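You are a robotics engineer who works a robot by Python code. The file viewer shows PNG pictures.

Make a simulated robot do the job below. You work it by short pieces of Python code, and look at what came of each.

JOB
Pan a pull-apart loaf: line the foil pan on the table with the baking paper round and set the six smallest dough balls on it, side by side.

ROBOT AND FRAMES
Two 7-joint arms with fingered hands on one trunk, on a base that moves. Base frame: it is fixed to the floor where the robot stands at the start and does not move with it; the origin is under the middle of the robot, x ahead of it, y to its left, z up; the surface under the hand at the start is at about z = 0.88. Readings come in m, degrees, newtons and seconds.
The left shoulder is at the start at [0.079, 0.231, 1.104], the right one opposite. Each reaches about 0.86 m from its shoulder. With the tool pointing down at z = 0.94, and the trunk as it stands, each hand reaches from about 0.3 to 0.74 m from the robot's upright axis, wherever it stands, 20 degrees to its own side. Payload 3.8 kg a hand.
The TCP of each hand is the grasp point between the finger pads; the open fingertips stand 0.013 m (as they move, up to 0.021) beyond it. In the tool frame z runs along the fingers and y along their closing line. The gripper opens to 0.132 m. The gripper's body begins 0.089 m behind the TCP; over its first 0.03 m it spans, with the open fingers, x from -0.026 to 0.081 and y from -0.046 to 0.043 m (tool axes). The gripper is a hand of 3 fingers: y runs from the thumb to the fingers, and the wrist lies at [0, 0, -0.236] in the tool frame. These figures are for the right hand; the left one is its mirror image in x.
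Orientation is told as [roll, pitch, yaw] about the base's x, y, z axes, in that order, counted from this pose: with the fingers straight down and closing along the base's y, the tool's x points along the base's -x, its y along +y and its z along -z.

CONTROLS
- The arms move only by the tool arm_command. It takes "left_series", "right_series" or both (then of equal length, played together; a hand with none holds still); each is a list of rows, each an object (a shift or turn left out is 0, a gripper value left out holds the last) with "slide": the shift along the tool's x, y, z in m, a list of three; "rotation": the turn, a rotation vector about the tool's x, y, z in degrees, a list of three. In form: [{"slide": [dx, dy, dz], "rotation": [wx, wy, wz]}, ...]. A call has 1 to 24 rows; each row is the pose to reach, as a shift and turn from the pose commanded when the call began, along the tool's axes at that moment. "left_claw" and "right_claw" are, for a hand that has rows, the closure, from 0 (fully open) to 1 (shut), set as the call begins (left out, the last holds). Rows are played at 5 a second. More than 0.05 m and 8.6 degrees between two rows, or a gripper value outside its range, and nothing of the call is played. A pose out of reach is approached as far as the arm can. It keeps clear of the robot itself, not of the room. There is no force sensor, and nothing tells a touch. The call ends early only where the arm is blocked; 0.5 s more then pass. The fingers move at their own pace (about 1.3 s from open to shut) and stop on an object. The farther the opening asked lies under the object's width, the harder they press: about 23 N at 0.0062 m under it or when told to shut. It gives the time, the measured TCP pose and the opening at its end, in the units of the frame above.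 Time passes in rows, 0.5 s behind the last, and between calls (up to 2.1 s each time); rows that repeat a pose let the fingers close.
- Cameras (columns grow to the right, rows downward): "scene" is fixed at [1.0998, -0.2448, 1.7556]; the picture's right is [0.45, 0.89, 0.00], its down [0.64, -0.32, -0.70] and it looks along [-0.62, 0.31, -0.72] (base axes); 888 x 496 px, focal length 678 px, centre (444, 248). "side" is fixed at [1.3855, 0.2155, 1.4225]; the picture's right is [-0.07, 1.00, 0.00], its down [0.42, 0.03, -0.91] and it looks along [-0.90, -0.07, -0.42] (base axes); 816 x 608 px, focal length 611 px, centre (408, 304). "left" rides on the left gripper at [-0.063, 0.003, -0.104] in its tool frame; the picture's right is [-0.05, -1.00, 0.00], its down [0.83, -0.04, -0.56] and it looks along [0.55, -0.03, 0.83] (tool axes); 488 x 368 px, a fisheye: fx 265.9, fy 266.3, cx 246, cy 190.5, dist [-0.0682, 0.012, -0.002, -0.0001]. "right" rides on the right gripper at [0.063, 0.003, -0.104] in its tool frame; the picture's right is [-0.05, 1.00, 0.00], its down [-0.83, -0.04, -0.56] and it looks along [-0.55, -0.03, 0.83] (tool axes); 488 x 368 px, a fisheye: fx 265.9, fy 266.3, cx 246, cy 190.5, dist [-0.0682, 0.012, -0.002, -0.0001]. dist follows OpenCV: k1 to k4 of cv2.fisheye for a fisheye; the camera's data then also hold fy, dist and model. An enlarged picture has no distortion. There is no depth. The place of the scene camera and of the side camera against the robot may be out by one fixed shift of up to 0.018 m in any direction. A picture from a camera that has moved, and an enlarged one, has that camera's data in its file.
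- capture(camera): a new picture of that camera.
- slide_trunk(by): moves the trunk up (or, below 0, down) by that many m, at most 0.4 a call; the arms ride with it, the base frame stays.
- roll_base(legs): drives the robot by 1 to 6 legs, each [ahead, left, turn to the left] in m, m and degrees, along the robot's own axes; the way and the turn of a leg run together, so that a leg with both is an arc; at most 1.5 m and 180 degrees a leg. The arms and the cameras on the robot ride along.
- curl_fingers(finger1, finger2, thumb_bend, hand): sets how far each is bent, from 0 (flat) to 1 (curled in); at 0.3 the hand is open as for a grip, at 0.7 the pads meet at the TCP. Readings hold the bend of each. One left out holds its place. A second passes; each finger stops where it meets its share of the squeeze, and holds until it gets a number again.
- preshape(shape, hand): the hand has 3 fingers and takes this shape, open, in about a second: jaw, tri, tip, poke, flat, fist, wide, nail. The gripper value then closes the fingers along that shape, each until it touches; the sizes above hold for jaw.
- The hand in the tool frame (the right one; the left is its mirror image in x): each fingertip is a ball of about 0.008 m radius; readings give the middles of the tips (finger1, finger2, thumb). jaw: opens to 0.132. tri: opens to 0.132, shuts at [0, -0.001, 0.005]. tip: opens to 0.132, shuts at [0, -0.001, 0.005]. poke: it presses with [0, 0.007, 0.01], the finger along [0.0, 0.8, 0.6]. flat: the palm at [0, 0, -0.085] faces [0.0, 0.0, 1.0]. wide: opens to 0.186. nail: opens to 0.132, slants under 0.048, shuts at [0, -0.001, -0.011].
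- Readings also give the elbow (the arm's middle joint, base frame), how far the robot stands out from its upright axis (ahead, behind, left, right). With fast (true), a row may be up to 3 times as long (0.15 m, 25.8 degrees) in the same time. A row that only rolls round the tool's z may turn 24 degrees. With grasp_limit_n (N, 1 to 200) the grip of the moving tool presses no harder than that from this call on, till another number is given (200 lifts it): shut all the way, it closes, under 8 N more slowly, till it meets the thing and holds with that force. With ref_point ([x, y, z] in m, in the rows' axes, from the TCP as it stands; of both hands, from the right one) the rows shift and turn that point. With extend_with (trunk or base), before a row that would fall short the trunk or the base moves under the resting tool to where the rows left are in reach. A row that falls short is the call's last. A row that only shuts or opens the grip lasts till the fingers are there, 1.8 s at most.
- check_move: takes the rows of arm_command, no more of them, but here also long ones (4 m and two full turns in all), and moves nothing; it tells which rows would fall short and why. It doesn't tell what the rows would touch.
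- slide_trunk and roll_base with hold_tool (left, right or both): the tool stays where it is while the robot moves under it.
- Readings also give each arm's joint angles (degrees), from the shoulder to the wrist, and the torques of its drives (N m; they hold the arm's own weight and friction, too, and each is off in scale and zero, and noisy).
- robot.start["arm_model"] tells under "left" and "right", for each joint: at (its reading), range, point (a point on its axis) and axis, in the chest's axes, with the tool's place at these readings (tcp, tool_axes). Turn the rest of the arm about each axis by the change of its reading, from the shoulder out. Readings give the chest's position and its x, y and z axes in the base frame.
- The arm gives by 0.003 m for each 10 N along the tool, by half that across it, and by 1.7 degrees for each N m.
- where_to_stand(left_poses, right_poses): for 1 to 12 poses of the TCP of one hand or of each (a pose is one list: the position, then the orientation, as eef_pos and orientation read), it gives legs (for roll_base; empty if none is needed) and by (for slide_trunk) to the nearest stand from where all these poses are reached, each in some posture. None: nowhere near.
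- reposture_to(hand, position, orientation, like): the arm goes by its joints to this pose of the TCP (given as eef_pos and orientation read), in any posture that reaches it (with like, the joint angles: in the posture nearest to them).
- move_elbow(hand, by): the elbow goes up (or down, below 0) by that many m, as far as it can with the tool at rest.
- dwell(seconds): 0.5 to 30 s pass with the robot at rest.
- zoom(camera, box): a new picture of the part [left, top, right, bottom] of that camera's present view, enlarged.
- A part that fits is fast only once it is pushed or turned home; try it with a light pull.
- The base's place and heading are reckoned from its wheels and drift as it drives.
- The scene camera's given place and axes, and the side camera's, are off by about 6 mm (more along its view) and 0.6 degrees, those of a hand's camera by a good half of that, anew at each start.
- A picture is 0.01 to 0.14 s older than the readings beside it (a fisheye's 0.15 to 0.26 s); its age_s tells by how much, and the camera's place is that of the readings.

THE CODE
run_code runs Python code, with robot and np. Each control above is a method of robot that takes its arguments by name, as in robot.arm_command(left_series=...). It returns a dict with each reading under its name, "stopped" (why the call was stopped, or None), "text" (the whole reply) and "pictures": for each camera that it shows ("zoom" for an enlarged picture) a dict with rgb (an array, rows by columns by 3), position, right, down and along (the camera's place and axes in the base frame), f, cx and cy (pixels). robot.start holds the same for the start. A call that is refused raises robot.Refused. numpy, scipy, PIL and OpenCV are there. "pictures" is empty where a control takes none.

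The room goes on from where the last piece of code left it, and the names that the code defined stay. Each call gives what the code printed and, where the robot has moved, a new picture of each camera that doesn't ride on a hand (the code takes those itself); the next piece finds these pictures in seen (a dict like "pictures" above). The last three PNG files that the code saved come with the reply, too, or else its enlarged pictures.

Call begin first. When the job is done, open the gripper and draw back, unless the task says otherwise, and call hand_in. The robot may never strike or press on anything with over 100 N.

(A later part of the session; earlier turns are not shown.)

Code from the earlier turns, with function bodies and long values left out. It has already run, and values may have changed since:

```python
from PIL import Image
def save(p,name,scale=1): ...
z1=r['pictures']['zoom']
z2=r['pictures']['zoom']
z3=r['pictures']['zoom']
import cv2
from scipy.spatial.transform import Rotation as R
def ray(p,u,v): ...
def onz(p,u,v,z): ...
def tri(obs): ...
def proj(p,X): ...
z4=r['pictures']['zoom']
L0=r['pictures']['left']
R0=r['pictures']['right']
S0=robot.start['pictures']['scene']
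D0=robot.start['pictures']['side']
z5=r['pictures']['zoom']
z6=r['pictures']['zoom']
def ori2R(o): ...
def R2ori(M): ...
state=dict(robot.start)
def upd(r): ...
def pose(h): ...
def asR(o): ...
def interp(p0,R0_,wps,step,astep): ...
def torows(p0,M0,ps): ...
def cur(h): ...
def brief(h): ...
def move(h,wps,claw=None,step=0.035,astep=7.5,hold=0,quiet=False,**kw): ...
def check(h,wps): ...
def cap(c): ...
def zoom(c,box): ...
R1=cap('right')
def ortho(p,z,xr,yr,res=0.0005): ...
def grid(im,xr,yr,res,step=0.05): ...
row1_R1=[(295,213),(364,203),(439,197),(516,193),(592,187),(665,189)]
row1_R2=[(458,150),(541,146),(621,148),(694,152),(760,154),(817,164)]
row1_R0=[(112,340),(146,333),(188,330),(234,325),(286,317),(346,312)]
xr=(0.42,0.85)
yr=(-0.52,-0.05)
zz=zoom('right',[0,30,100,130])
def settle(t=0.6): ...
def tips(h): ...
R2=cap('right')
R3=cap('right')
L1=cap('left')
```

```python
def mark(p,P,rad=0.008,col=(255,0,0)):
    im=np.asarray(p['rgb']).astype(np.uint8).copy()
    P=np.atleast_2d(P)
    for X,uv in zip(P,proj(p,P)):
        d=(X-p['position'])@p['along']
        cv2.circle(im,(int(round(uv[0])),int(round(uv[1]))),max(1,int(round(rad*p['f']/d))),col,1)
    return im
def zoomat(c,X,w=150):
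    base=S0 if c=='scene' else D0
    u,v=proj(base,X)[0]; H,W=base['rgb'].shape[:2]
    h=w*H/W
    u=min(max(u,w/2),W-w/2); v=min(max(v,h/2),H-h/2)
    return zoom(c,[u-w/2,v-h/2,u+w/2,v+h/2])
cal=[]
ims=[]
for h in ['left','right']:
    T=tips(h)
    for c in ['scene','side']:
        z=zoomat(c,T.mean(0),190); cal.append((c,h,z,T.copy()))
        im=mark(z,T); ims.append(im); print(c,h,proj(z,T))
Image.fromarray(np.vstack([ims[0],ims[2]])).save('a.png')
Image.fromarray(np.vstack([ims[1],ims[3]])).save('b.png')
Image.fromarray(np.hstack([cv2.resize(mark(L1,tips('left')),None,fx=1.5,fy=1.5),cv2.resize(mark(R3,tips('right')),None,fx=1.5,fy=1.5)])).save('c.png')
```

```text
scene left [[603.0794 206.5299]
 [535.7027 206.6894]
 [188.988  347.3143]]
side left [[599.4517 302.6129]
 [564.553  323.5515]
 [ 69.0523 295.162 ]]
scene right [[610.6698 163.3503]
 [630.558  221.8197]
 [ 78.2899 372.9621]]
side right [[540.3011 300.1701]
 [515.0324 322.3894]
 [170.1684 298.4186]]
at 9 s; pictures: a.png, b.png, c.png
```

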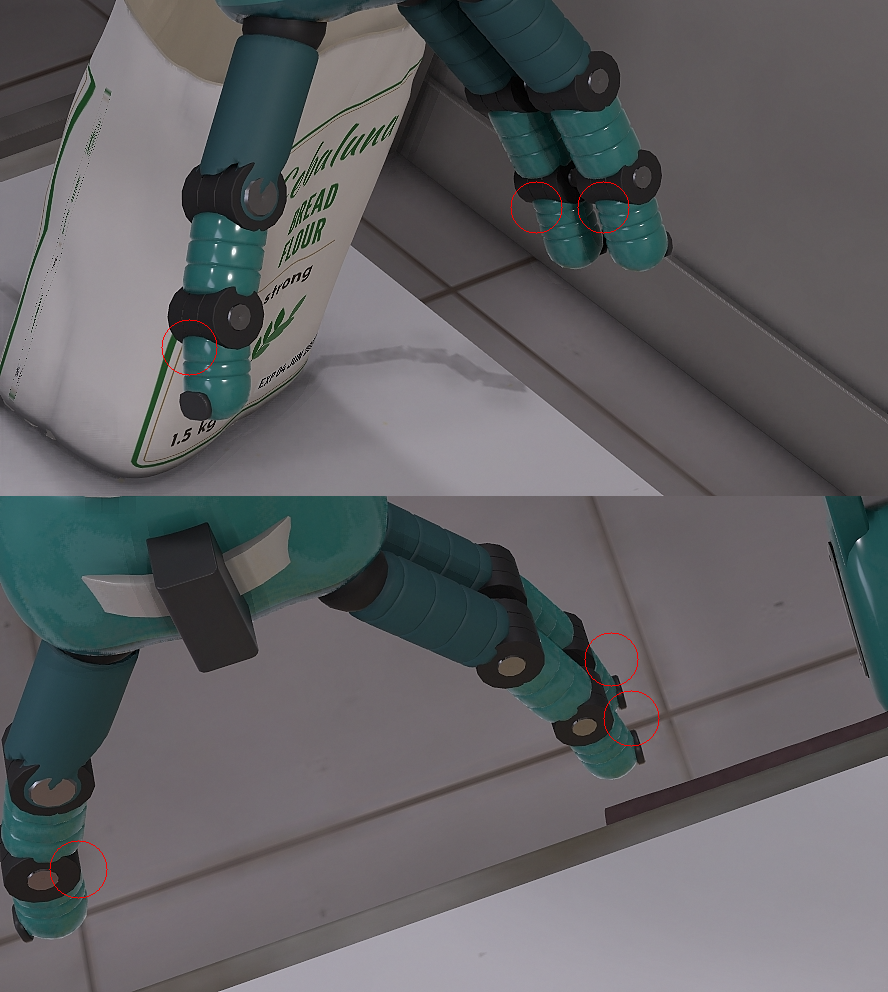

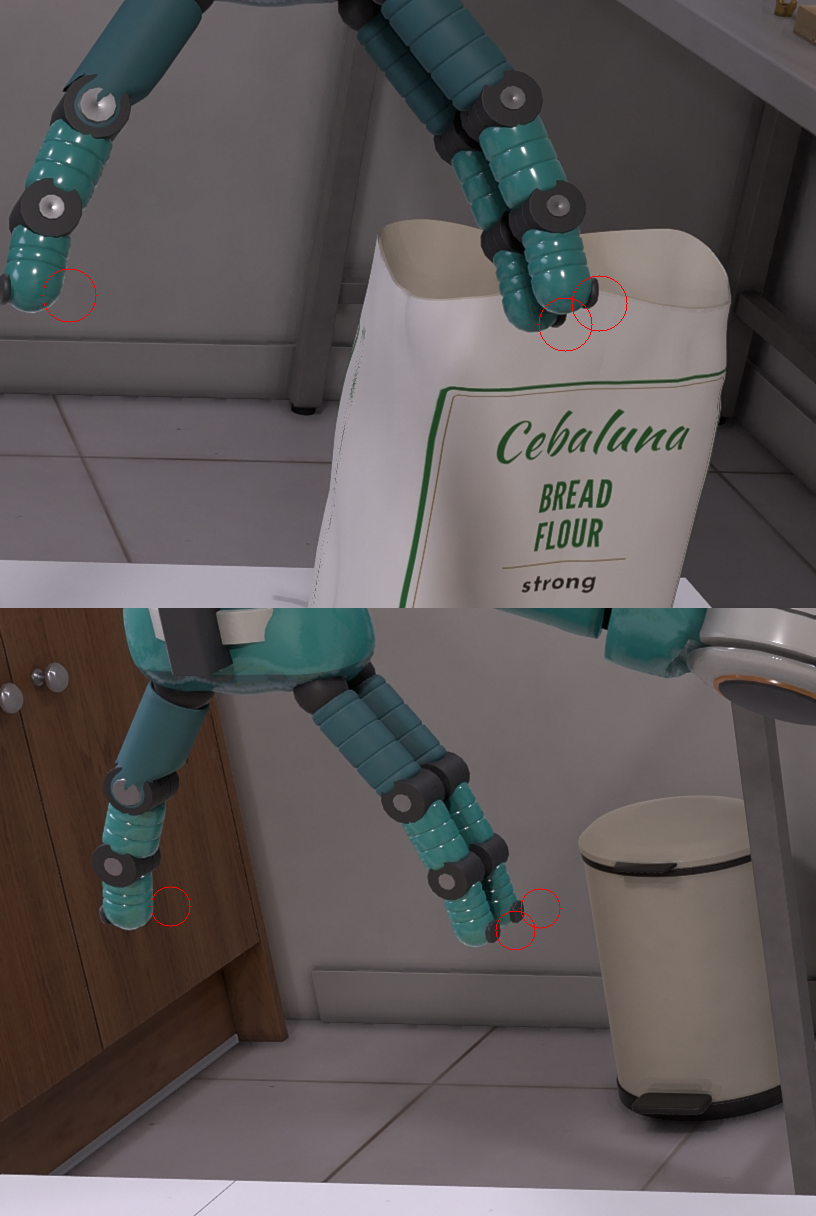

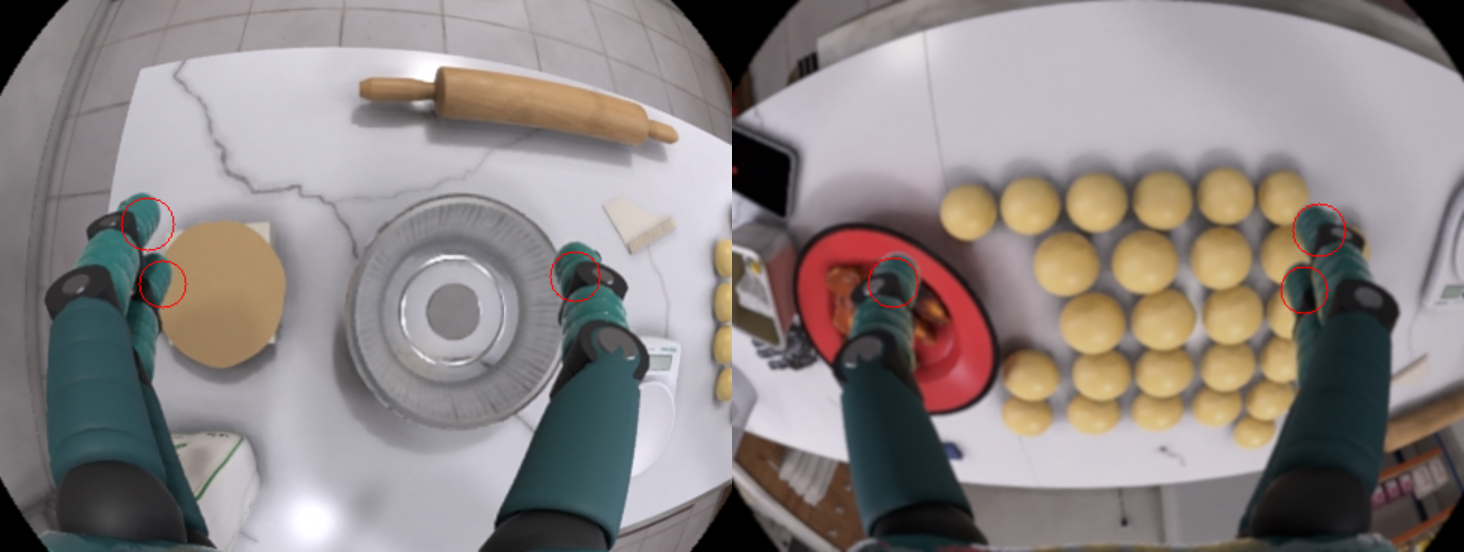

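```python
z7=zoom('scene',[660,300,888,428]); save(z7,'a.png')
z8=zoom('side',[560,400,816,590]); save(z8,'b.png')
move('left',[([0.62,0.47,1.06],[0,-35,0])]) if False else None
zl=zoom('left',[80,60,280,260]); save(zl,'c.png',2); print({k:v for k,v in zl.items() if k!='rgb'})
```

```text
{'position': array([0.6327, 0.4511, 1.2623]), 'right': array([ 0.0402, -0.9988,  0.0284]), 'down': array([-0.9989, -0.0408, -0.0243]), 'along': array([ 0.0254, -0.0274, -0.9993]), 'f': 487.9, 'cx': 418.1, 'cy': 329.0, 'age_s': 0.213}
at 9 s; pictures: a.png, b.png, c.png
```

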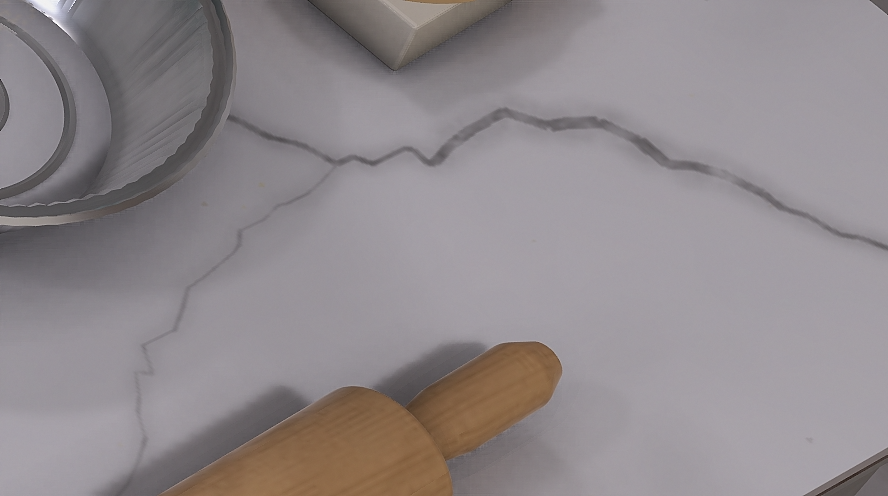

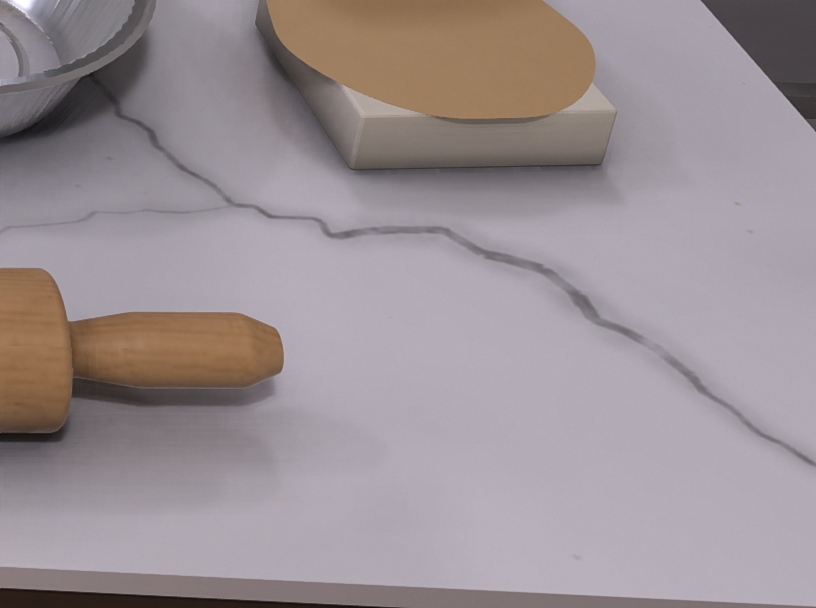

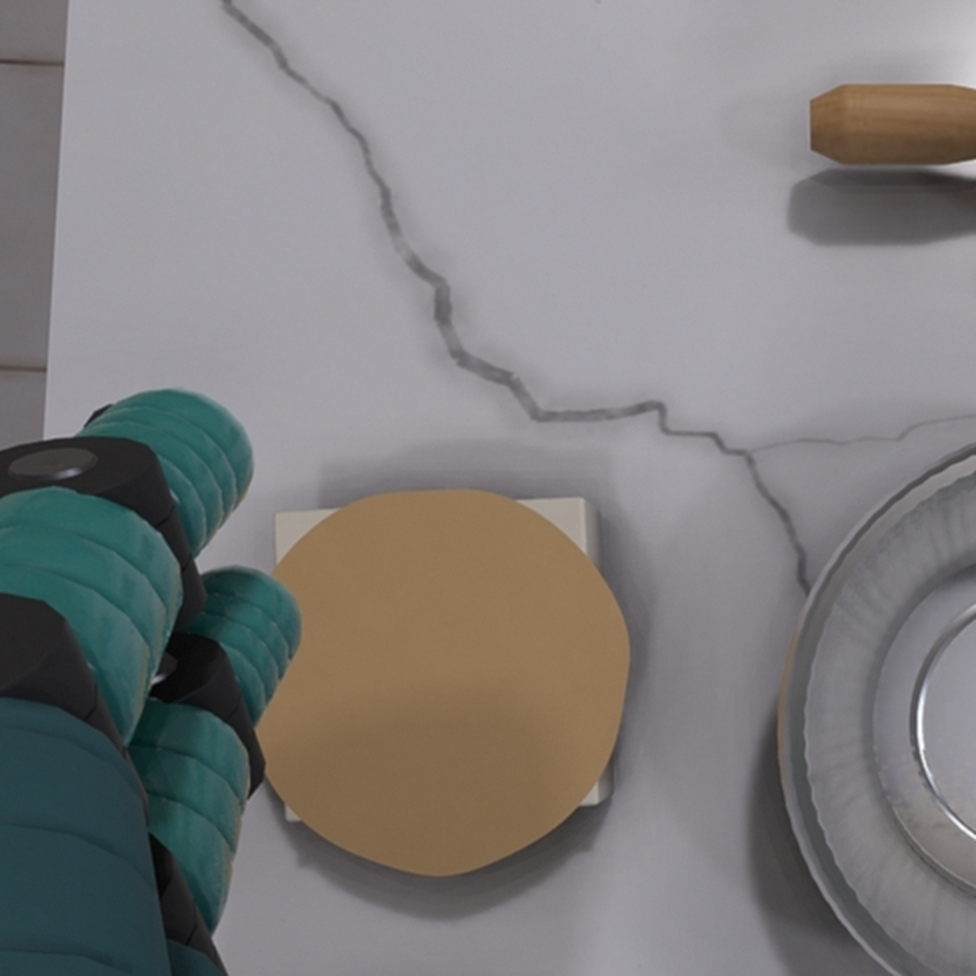

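```python
TL1=tips('left').copy(); 
move('left',[([0.66,0.46,1.10],[0,-35,0]),([0.72,0.47,1.05],[15,-30,0])]); settle()
L2=cap('left'); save(L2,'a.png',2)
zl2=zoom('left',[130,110,350,330]); save(zl2,'b.png',2)
save(R2,'c.png',2)
```

```text
left t 10.1 pos [0.719, 0.4697, 1.0509] ori [15.1, -30.1, -0.1] open 0.132 q [131.5, 73.8, -99.1, 58.4, -91.0, 70.5, -72.4] stopped None
at 11 s; pictures: scene, side, a.png, b.png, c.png
```

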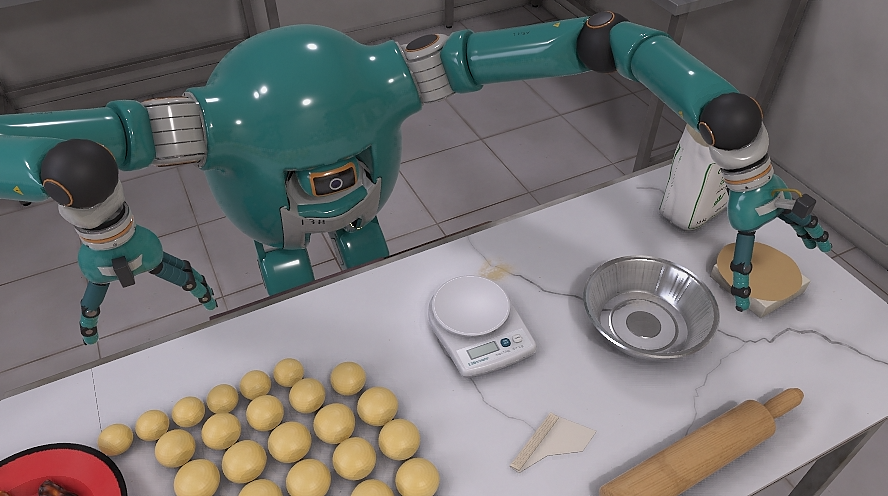

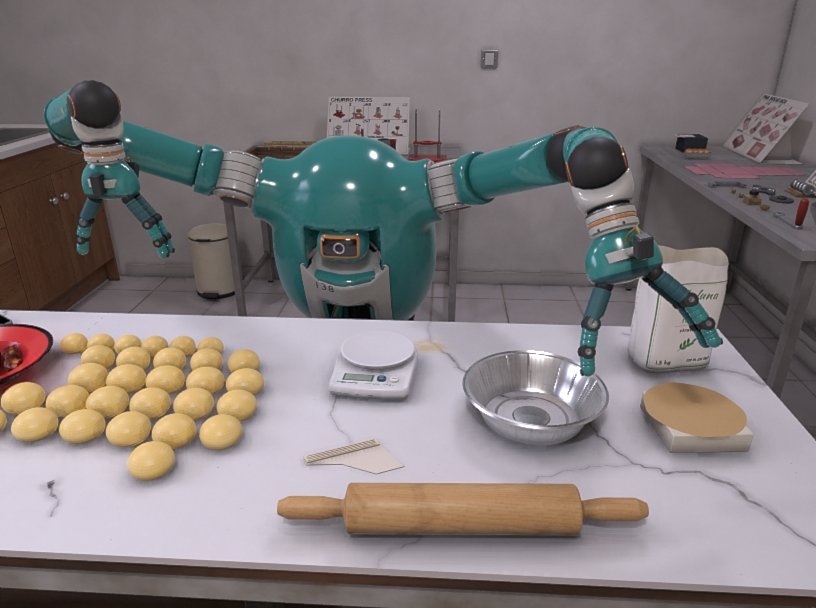

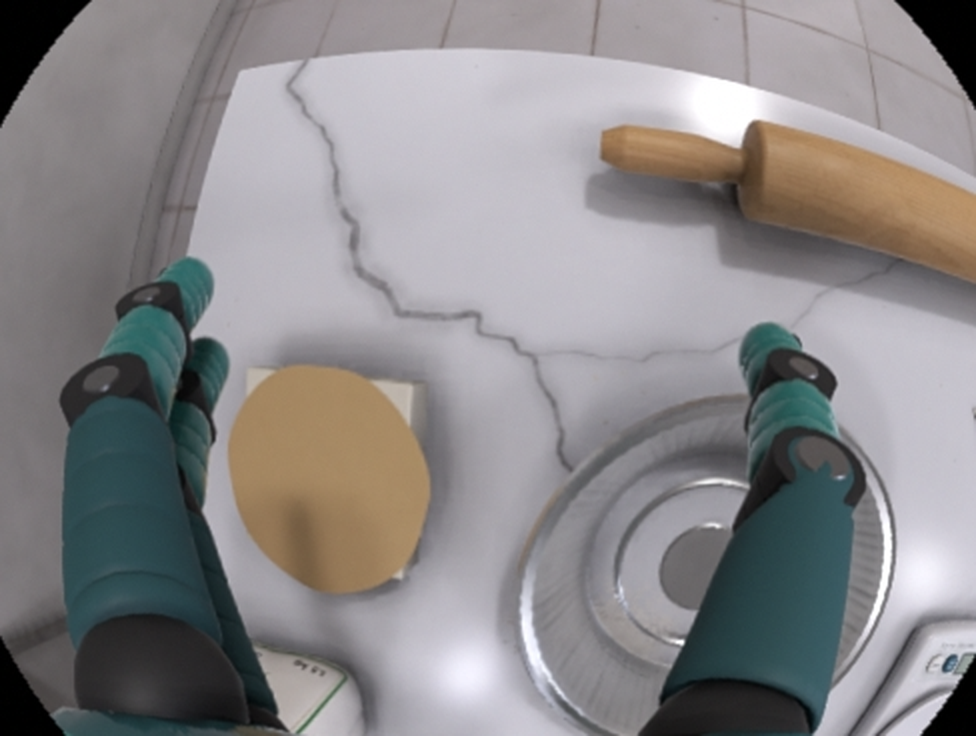

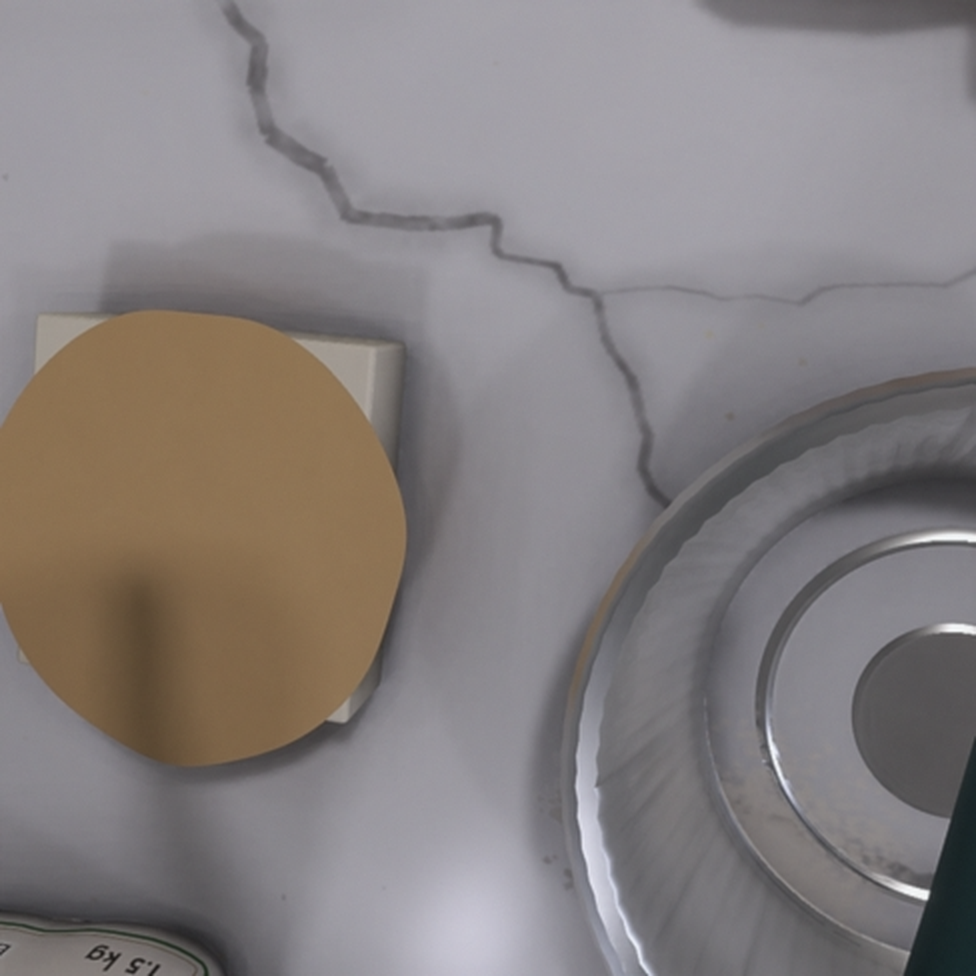

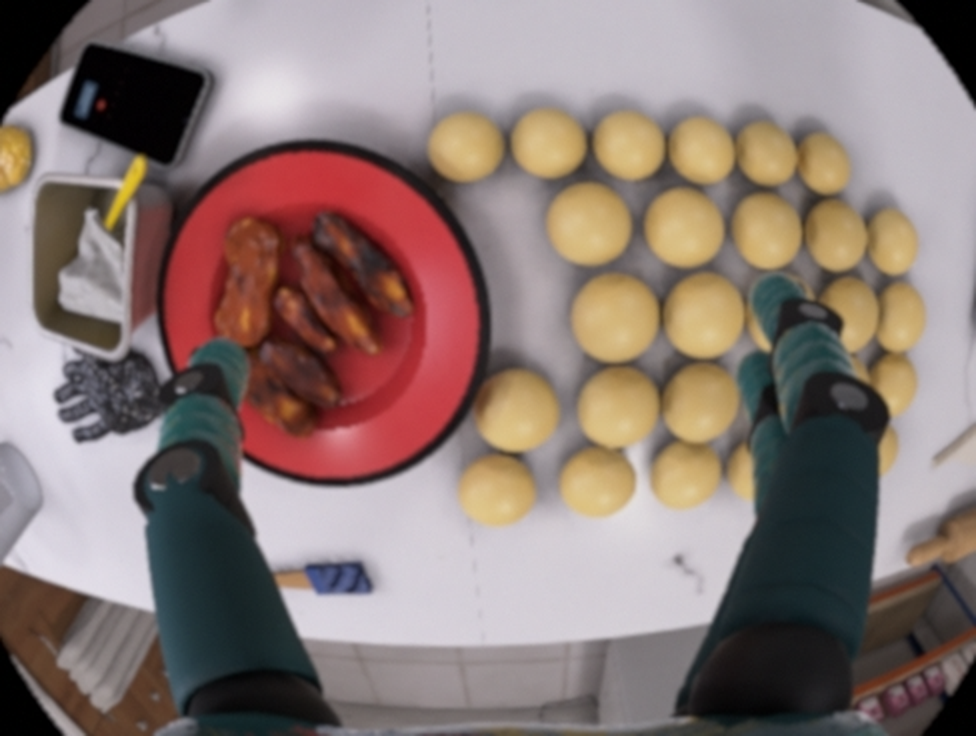

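```python
from scipy.optimize import least_squares
def h2(u,v): return ((u-.5)/2,(v-.5)/2)
CORR={c:np.zeros(6) for c in ['scene','side','left','right']}
def corr(p,c,x=None):
    x=CORR[c] if x is None else x
    F=np.stack([p['right'],p['down'],p['along']],1).astype(float)
    F2=F@R.from_rotvec(x[3:]).as_matrix()
    q=dict(p); q['position']=np.array(p['position'])+F@x[:3]; q['right'],q['down'],q['along']=F2[:,0],F2[:,1],F2[:,2]
    return q
known=[] # (cam,pic,uv,X,sigma_px)
for (c,h,z,T),uvs in zip(cal,[[(638,243),(573,240),(217,392)],[(561,286),(529,305),(34,285)],[None,(608,256),(55,412)],[None,(471,316),(128,298)]]):
    for uv,X in zip(uvs,T):
        if uv: known.append((c,z,uv,X,3.0))
# tips in the left hand camera (zl): ball centres
known.append(('left',zl,h2(172,466),TL1[0],5.0))
known.append(('left',zl,h2(238,628),TL1[1],5.0))
F={}
def add(n,c,p,uv,s=1.0): F.setdefault(n,[]).append((c,p,uv,s))
for n,a,b in [('frt',(584,497),(372,345)),('flt',(275,513),(39,314)),('brt',(599,805),(345,722)),('blt',(287,821),None),('J',(750,453),(596,294)),('A',(661,406),(496,218)),('B',(540,415),(349,216))]:
    add(n,'left',zl,h2(*a),1.2)
    if b: add(n,'left',zl2,h2(*b),1.2)
add('frb','left',zl2,h2(405,343),1.5)
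for n,a in [('frt',(627,295)),('frb',(617,323)),('flt',(747,222)),('flb',(733,249)),('brt',(484,179)),('brb',(473,209))]: add(n,'scene',z3,a,2)
add('blt','scene',z6,(409,68),3)
for n,a in [('frt',(275,384)),('frb',(259,469)),('flt',(679,377)),('flb',(657,461)),('brt',(121,160)),('brb',(105,238)),('blt',(483,153))]: add(n,'side',z4,a,2.5)
for n,a,b in [('J',(337,163),(232,205)),('A',(434,162),(334,236)),('B',(504,112),(443,230))]: add(n,'scene',z7,a,2); add(n,'side',z8,b,2)
b_z2=[(123,370),(205,339),(285,309),(361,281),(433,250),(507,222)]
b_R3=[(315,283),(398,274),(487,270),(574,267),(659,262),(736,263)]
b_R2=[(466,147),(549,143),(629,145),(702,150),(766,153),(824,163)]
for i in range(6):
    add('b%d'%i,'scene',z2,b_z2[i],1.5); add('b%d'%i,'right',R3,h2(*b_R3[i]),0.7); add('b%d'%i,'right',R2,h2(*b_R2[i]),0.7); add('b%d'%i,'right',R0,h2(*row1_R0[i]),0.9)
add('b0','side',z1,(201,150),2); add('b5','side',z1,(573,159),3)
add('bf','side',z1,(411,470),2); add('bf','right',R0,h2(439,568),1.0); add('bf','right',R3,h2(697,576),1.0)
add('spot','side',z1,(137,532),3); add('spot','right',R2,h2(678,560),0.8); add('spot','right',R3,h2(575,599),0.8); add('spot','right',R0,h2(347,574),0.8)
add('pan','scene',z3,(288,343),2); add('pan','left',L1,h2(604,415),0.7); add('pan','side',z5,(391,391),5)
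cams=['scene','side','left','right']
def runBA():
    names=list(F)
    X0=[tri([(corr(p,c),*uv) for c,p,uv,s in F[n]])[0] for n in names]
    def res(x):
        C={c:x[6*i:6*i+6] for i,c in enumerate(cams)}; r=[]
        for c,p,uv,X,s in known: r+=list((proj(corr(p,c,C[c]),X)[0]-uv)/s)
        for j,n in enumerate(names):
            X=x[24+3*j:27+3*j]
            for c,p,uv,s in F[n]: r+=list((proj(corr(p,c,C[c]),X)[0]-uv)/s)
        for c in cams:
            st,sr=(0.014,0.012) if c in('scene','side') else (0.003,0.006)
            r+=list(C[c][:3]/st)+list(C[c][3:]/sr)
        return np.array(r)
    sol=least_squares(res,np.concatenate([np.concatenate([CORR[c] for c in cams])]+X0),loss='soft_l1',x_scale=0.01)
    for i,c in enumerate(cams): CORR[c]=sol.x[6*i:6*i+6]; print(c,CORR[c][:3],np.degrees(CORR[c][3:]))
    P={n:sol.x[24+3*j:27+3*j] for j,n in enumerate(names)}
    for n in names: print(n,P[n],[round(float(np.linalg.norm(proj(corr(p,c),P[n])[0]-uv)),1) for c,p,uv,s in F[n]])
    print('known',[round(float(np.linalg.norm(proj(corr(p,c),X)[0]-uv)),1) for c,p,uv,X,s in known])
    return P
P=runBA()
```

```text
scene [ 0.0078 -0.0065  0.0158] [ 0.2893 -0.5085 -0.2712]
side [0.0101 0.0051 0.0064] [0.149  0.1748 0.1612]
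left [0.0041 0.001  0.0021] [-0.1087 -0.433  -0.4182]
right [-0.0005  0.0004 -0.0019] [ 0.2392 -0.1384  0.2291]
frt [0.6933 0.5336 0.9109] [1.0, 1.7, 1.1, 0.2]
flt [0.6818 0.6419 0.91  ] [0.7, 0.7, 2.3, 0.6]
brt [0.5838 0.5237 0.9091] [2.2, 0.5, 0.8, 1.6]
blt [0.5735 0.632  0.909 ] [0.5, 2.1, 1.0]
J [0.7187 0.4778 0.8817] [1.4, 1.4, 0.3, 0.2]
A [0.7357 0.5132 0.8818] [1.2, 0.3, 0.4, 1.9]
B [0.7289 0.5593 0.8815] [1.2, 1.4, 1.4, 0.6]
frb [0.6932 0.5345 0.8832] [0.9, 3.9, 1.0]
flb [0.6815 0.6427 0.8823] [1.5, 0.9]
brb [0.5855 0.5233 0.8826] [0.7, 0.5]
b0 [ 0.4621 -0.4368  0.8902] [0.3, 0.4, 0.2, 0.5, 0.7]
b1 [ 0.4617 -0.3868  0.889 ] [0.2, 0.2, 0.3, 0.5]
b2 [ 0.4627 -0.3366  0.8896] [0.3, 0.2, 0.2, 0.4]
b3 [ 0.4632 -0.2876  0.8893] [0.3, 0.4, 0.2, 0.3]
b4 [ 0.4606 -0.2383  0.8894] [0.5, 0.2, 0.1, 0.5]
b5 [ 0.4609 -0.1875  0.8899] [0.6, 0.7, 0.3, 0.5, 2.8]
bf [ 0.7677 -0.1539  0.8921] [0.2, 0.2, 0.4]
spot [ 0.8042 -0.2716  0.879 ] [0.6, 0.7, 0.4, 0.4]
pan [0.6194 0.3563 0.8807] [2.2, 0.6, 0.8]
known [2.8, 4.8, 4.9, 3.6, 4.0, 4.3, 6.6, 3.1, 3.2, 3.7, 0.6, 5.6]
at 11 s; pictures: none, as the robot has not moved
```

```python
from scipy import ndimage as ndi
def papermask(p):
    im=np.asarray(p['rgb']).astype(np.uint8); hsv=cv2.cvtColor(im,cv2.COLOR_RGB2HSV)
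    m=((hsv[...,0]>8)&(hsv[...,0]<24)&(hsv[...,1]>72)).astype(np.uint8)
    m=cv2.morphologyEx(m,cv2.MORPH_OPEN,np.ones((5,5),np.uint8))
    return m
def comp_at(m,uv):
    lab,n=ndi.label(m); return ndi.binary_fill_holes(lab==lab[int(uv[1]),int(uv[0])])
def sdf(m): return ndi.distance_transform_edt(~m)-ndi.distance_transform_edt(m)+np.where(m,.5,-.5)
views=[corr(z6,'scene'),corr(z4,'side'),corr(L2,'left'),corr(zl2,'left'),corr(L0,'left')]
c0=np.array([0.63,0.582,0.912])
sd=[sdf(comp_at(papermask(v),proj(v,[0.6,0.58,0.912])[0])) for v in views]
th=np.linspace(0,2*np.pi,48,endpoint=False)
def rim(x):
    r=x[:48]; z=x[48:96]
    return np.stack([c0[0]+r*np.cos(th),c0[1]+r*np.sin(th),z],1)
def res(x):
    Pp=rim(x); out=[]
    for v,s in zip(views,sd):
        uv=proj(v,Pp); d=np.linalg.norm(Pp-v['position'],axis=1)
        ok=(uv[:,0]>3)&(uv[:,1]>3)&(uv[:,0]<s.shape[1]-3)&(uv[:,1]<s.shape[0]-3)
        out+=list(ndi.map_coordinates(s,[uv[:,1],uv[:,0]],order=1,mode='nearest')*d/v['f']*1000*ok)
    for a in (x[:48],x[48:]): out+=list((np.roll(a,1)+np.roll(a,-1)-2*a)*1000*1.0)
    return np.array(out)
sol=least_squares(res,np.r_[np.full(48,0.065),np.full(48,0.912)],x_scale=0.001,loss='soft_l1')
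PR=rim(sol.x); print(np.c_[np.degrees(th),PR][::2]); print(np.abs(sol.fun).mean())
Image.fromarray(mark(views[0],PR,0.0005)).save('a.png'); Image.fromarray(mark(views[1],PR,0.0005)).save('b.png')
```

```text
[[  0.       0.693    0.582    0.9109]
 [ 15.       0.6912   0.5984   0.911 ]
 [ 30.       0.6864   0.6145   0.9114]
 [ 45.       0.6764   0.6284   0.9115]
 [ 60.       0.663    0.6392   0.9114]
 [ 75.       0.6475   0.6472   0.911 ]
 [ 90.       0.63     0.6517   0.9099]
 [105.       0.6116   0.6505   0.9082]
 [120.       0.594    0.6443   0.908 ]
 [135.       0.5787   0.6333   0.909 ]
 [150.       0.5678   0.6179   0.9097]
 [165.       0.5611   0.6005   0.9103]
 [180.       0.5581   0.582    0.9115]
 [195.       0.5611   0.5635   0.9118]
 [210.       0.5691   0.5468   0.9113]
 [225.       0.5805   0.5325   0.9111]
 [240.       0.5956   0.5223   0.9106]
 [255.       0.6126   0.5172   0.9095]
 [270.       0.63     0.5159   0.9084]
 [285.       0.6471   0.5182   0.9084]
 [300.       0.6627   0.5254   0.9095]
 [315.       0.6757   0.5363   0.9103]
 [330.       0.6858   0.5498   0.9105]
 [345.       0.6919   0.5654   0.9106]]
0.3198999465279438
at 11 s; pictures: a.png, b.png
```

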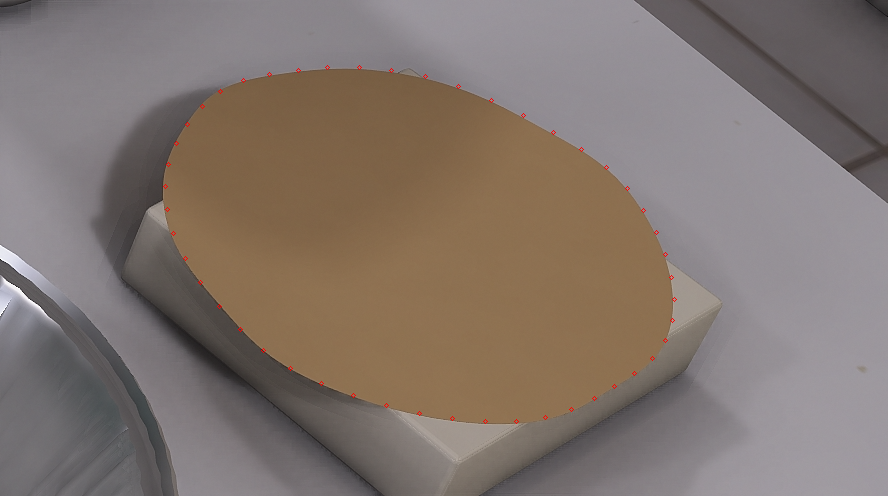

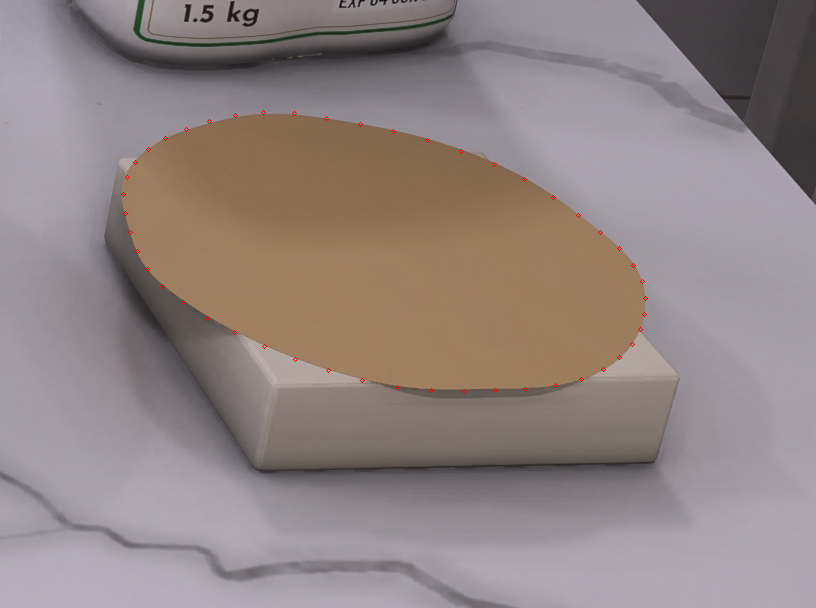

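```python
def circ(c,r,z,n=72):
    t=np.linspace(0,2*np.pi,n,endpoint=False); return np.stack([c[0]+r*np.cos(t),c[1]+r*np.sin(t),np.full(n,z)],1)
def fitcirc(obs,x0):
    def res(x):
        C=circ(x[:2],x[2],x[3],1440); out=[]
        for p,pts in obs:
            uv=proj(p,C); d=np.linalg.norm(C.mean(0)-p['position'])
            for q in pts: out.append(np.min(np.linalg.norm(uv-q,axis=1))*d/p['f']*1000)
        return np.array(out)
    s=least_squares(res,x0,diff_step=1e-4,x_scale=0.001); print(s.x,np.round(s.fun,1)); return s.x
Z3,Z5,L1c=corr(z3,'scene'),corr(z5,'side'),corr(L1,'left')
rimx=fitcirc([(Z3,[(124,265),(270,153),(498,320),(350,436),(180,372),(420,198)]),(Z5,[(62,240),(360,73),(762,290),(470,451),(200,398),(640,142)]),(L1c,[h2(462,420),h2(610,258),h2(610,573)])],[0.62,0.356,0.1,0.94])
flo=fitcirc([(Z3,[(169,325),(270,252),(410,360),(370,293)]),(Z5,[(172,345),(360,268),(500,290),(617,400)]),(corr(zl2,'left'),[h2(706,700),h2(760,563),h2(880,503),h2(770,855)])],[0.62,0.356,0.07,0.882])
Sc,Dc=corr(S0,'scene'),corr(D0,'side')
print('bag base',onz(Dc,645,371,0.88),onz(Dc,708,367,0.88),onz(Dc,628,355,0.88),onz(Sc,688,230,0.88),onz(Sc,660,212,0.88),onz(Sc,728,203,0.88))
print('bag top',tri([(Sc,706,148),(Dc,655,265)]),tri([(Sc,753,127),(Dc,729,265)]),tri([(Sc,688,122),(Dc,648,247)]))
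print('table edge',onz(Dc,300,318,0.88),onz(Dc,600,326,0.88),onz(Sc,300,293,0.88),onz(Sc,600,189,0.88))
Image.fromarray(mark(Z5,np.vstack([circ(rimx,rimx[2],rimx[3]),circ(flo,flo[2],flo[3])]),0.0005)).save('a.png')
xr=(0.3,0.8);yr=(0.2,0.72)
Image.fromarray(grid(ortho(corr(L0,'left'),0.88,xr,yr),xr,yr,0.0005)).save('b.png')
```

```text
[0.62   0.3552 0.1034 0.9352] [0.2 0.2 0.9 0.2 0.3 0.3 0.8 0.6 0.7 0.1 2.  1.1 0.6 0.2 0.9]
[0.6176 0.356  0.0681 0.8817] [0.8 0.4 1.3 0.9 0.3 1.  1.1 1.  0.8 1.1 2.6 2.3]
bag base [0.4743 0.5615 0.88  ] [0.454  0.6717 0.88  ] [0.4212 0.547  0.88  ] [0.4767 0.5672 0.88  ] [0.4146 0.5524 0.88  ] [0.4518 0.6858 0.88  ]
bag top (array([0.4711, 0.5479, 1.0694]), [0.0006, 0.0006]) (array([0.4573, 0.665 , 1.0663]), [0.0002, 0.0002]) (array([0.4139, 0.5533, 1.0807]), [0.0031, 0.0031])
table edge [ 0.3138 -0.0621  0.88  ] [0.3105 0.5221 0.88  ] [ 0.3078 -0.1222  0.88  ] [0.3089 0.4896 0.88  ]
at 11 s; pictures: a.png, b.png
```

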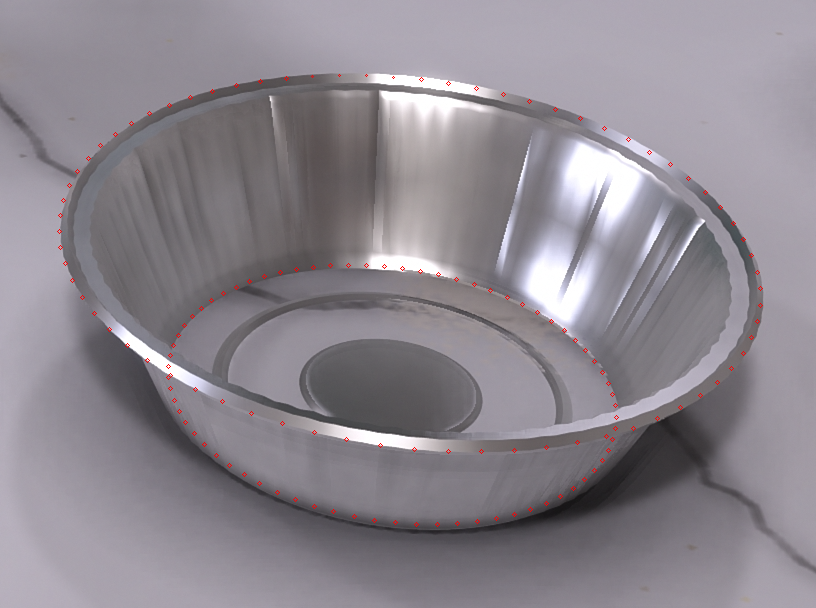

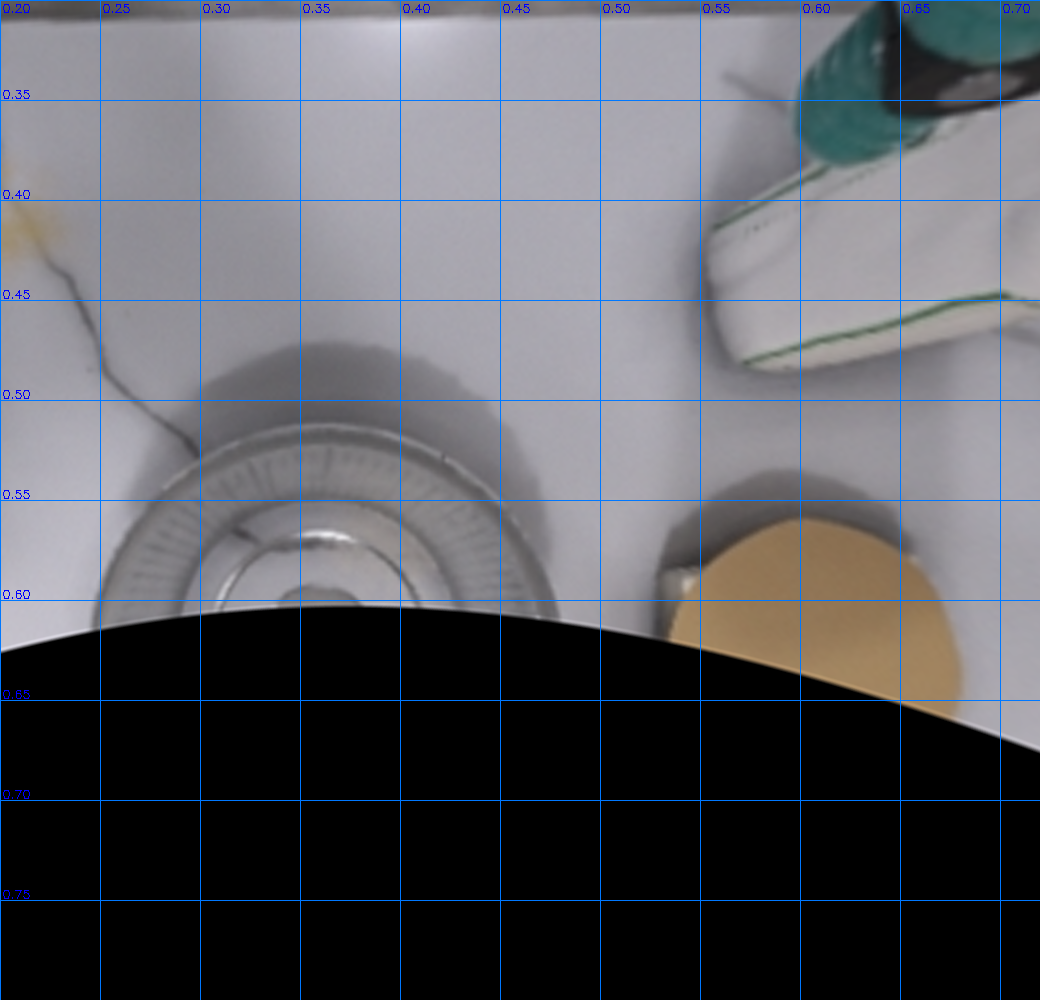

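```python
move('left',[([0.68,0.40,1.07],[0,-20,0])])
ims=[]
def grip(h,c,hold=1,**kw): return move(h,[(None,None)],claw=c,hold=hold-1,quiet=True,**kw)
def cz(c,X,w=150):
    base=corr(S0,'scene') if c=='scene' else corr(D0,'side')
    u,v=proj(base,X)[0]; H,W=base['rgb'].shape[:2]
    h=w*H/W
    u=min(max(u,w/2),W-w/2); v=min(max(v,h/2),H-h/2)
    return corr(zoom(c,[u-w/2,v-h/2,u+w/2,v+h/2]),c)
for shape in ['tip','jaw']:
    upd(robot.preshape(shape=shape,hand='left'))
    row=[]
    for c in [0.7,1.0]:
        grip('left',c); settle(0.5)
        print(shape,c,state['left_opening'],state['left_bend'],state['left_fingertips'])
        z=cz('side',pose('left')[0]+[0,0,0.04],150); row.append(mark(z,tips('left')))
    row.append(cv2.resize(cap('left')['rgb'].astype(np.uint8),(806,608)))
    ims.append(np.hstack(row))
Image.fromarray(ims[0]).save('a.png');Image.fromarray(ims[1]).save('b.png')
```

```text
left t 11.8 pos [0.6796, 0.3984, 1.0706] ori [0.1, -20.3, -0.1] open 0.132 q [133.3, 73.4, -94.1, 57.2, -75.9, 82.5, -78.1] stopped None
tip 0.7 0.0386 [0.58, 0.58, 0.58] [[-0.0118, 0.0283, 0.0045], [0.0114, 0.028, 0.0052], [0.0004, -0.0284, 0.0042]]
tip 1.0 0.0001 [0.73, 0.73, 0.72] [[-0.0123, 0.0013, 0.0049], [0.0121, 0.001, 0.0035], [-0.0007, -0.0018, 0.0026]]
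jaw 0.7 0.0386 [0.58, 0.58, 0.58] [[-0.012, 0.027, 0.0051], [0.0128, 0.0269, 0.0046], [0.0, -0.0294, 0.0038]]
jaw 1.0 0.0002 [0.72, 0.72, 0.7] [[-0.0121, 0.0031, 0.0036], [0.0124, 0.0024, 0.0036], [0.0004, -0.0008, 0.0019]]
at 24 s; pictures: scene, side
```

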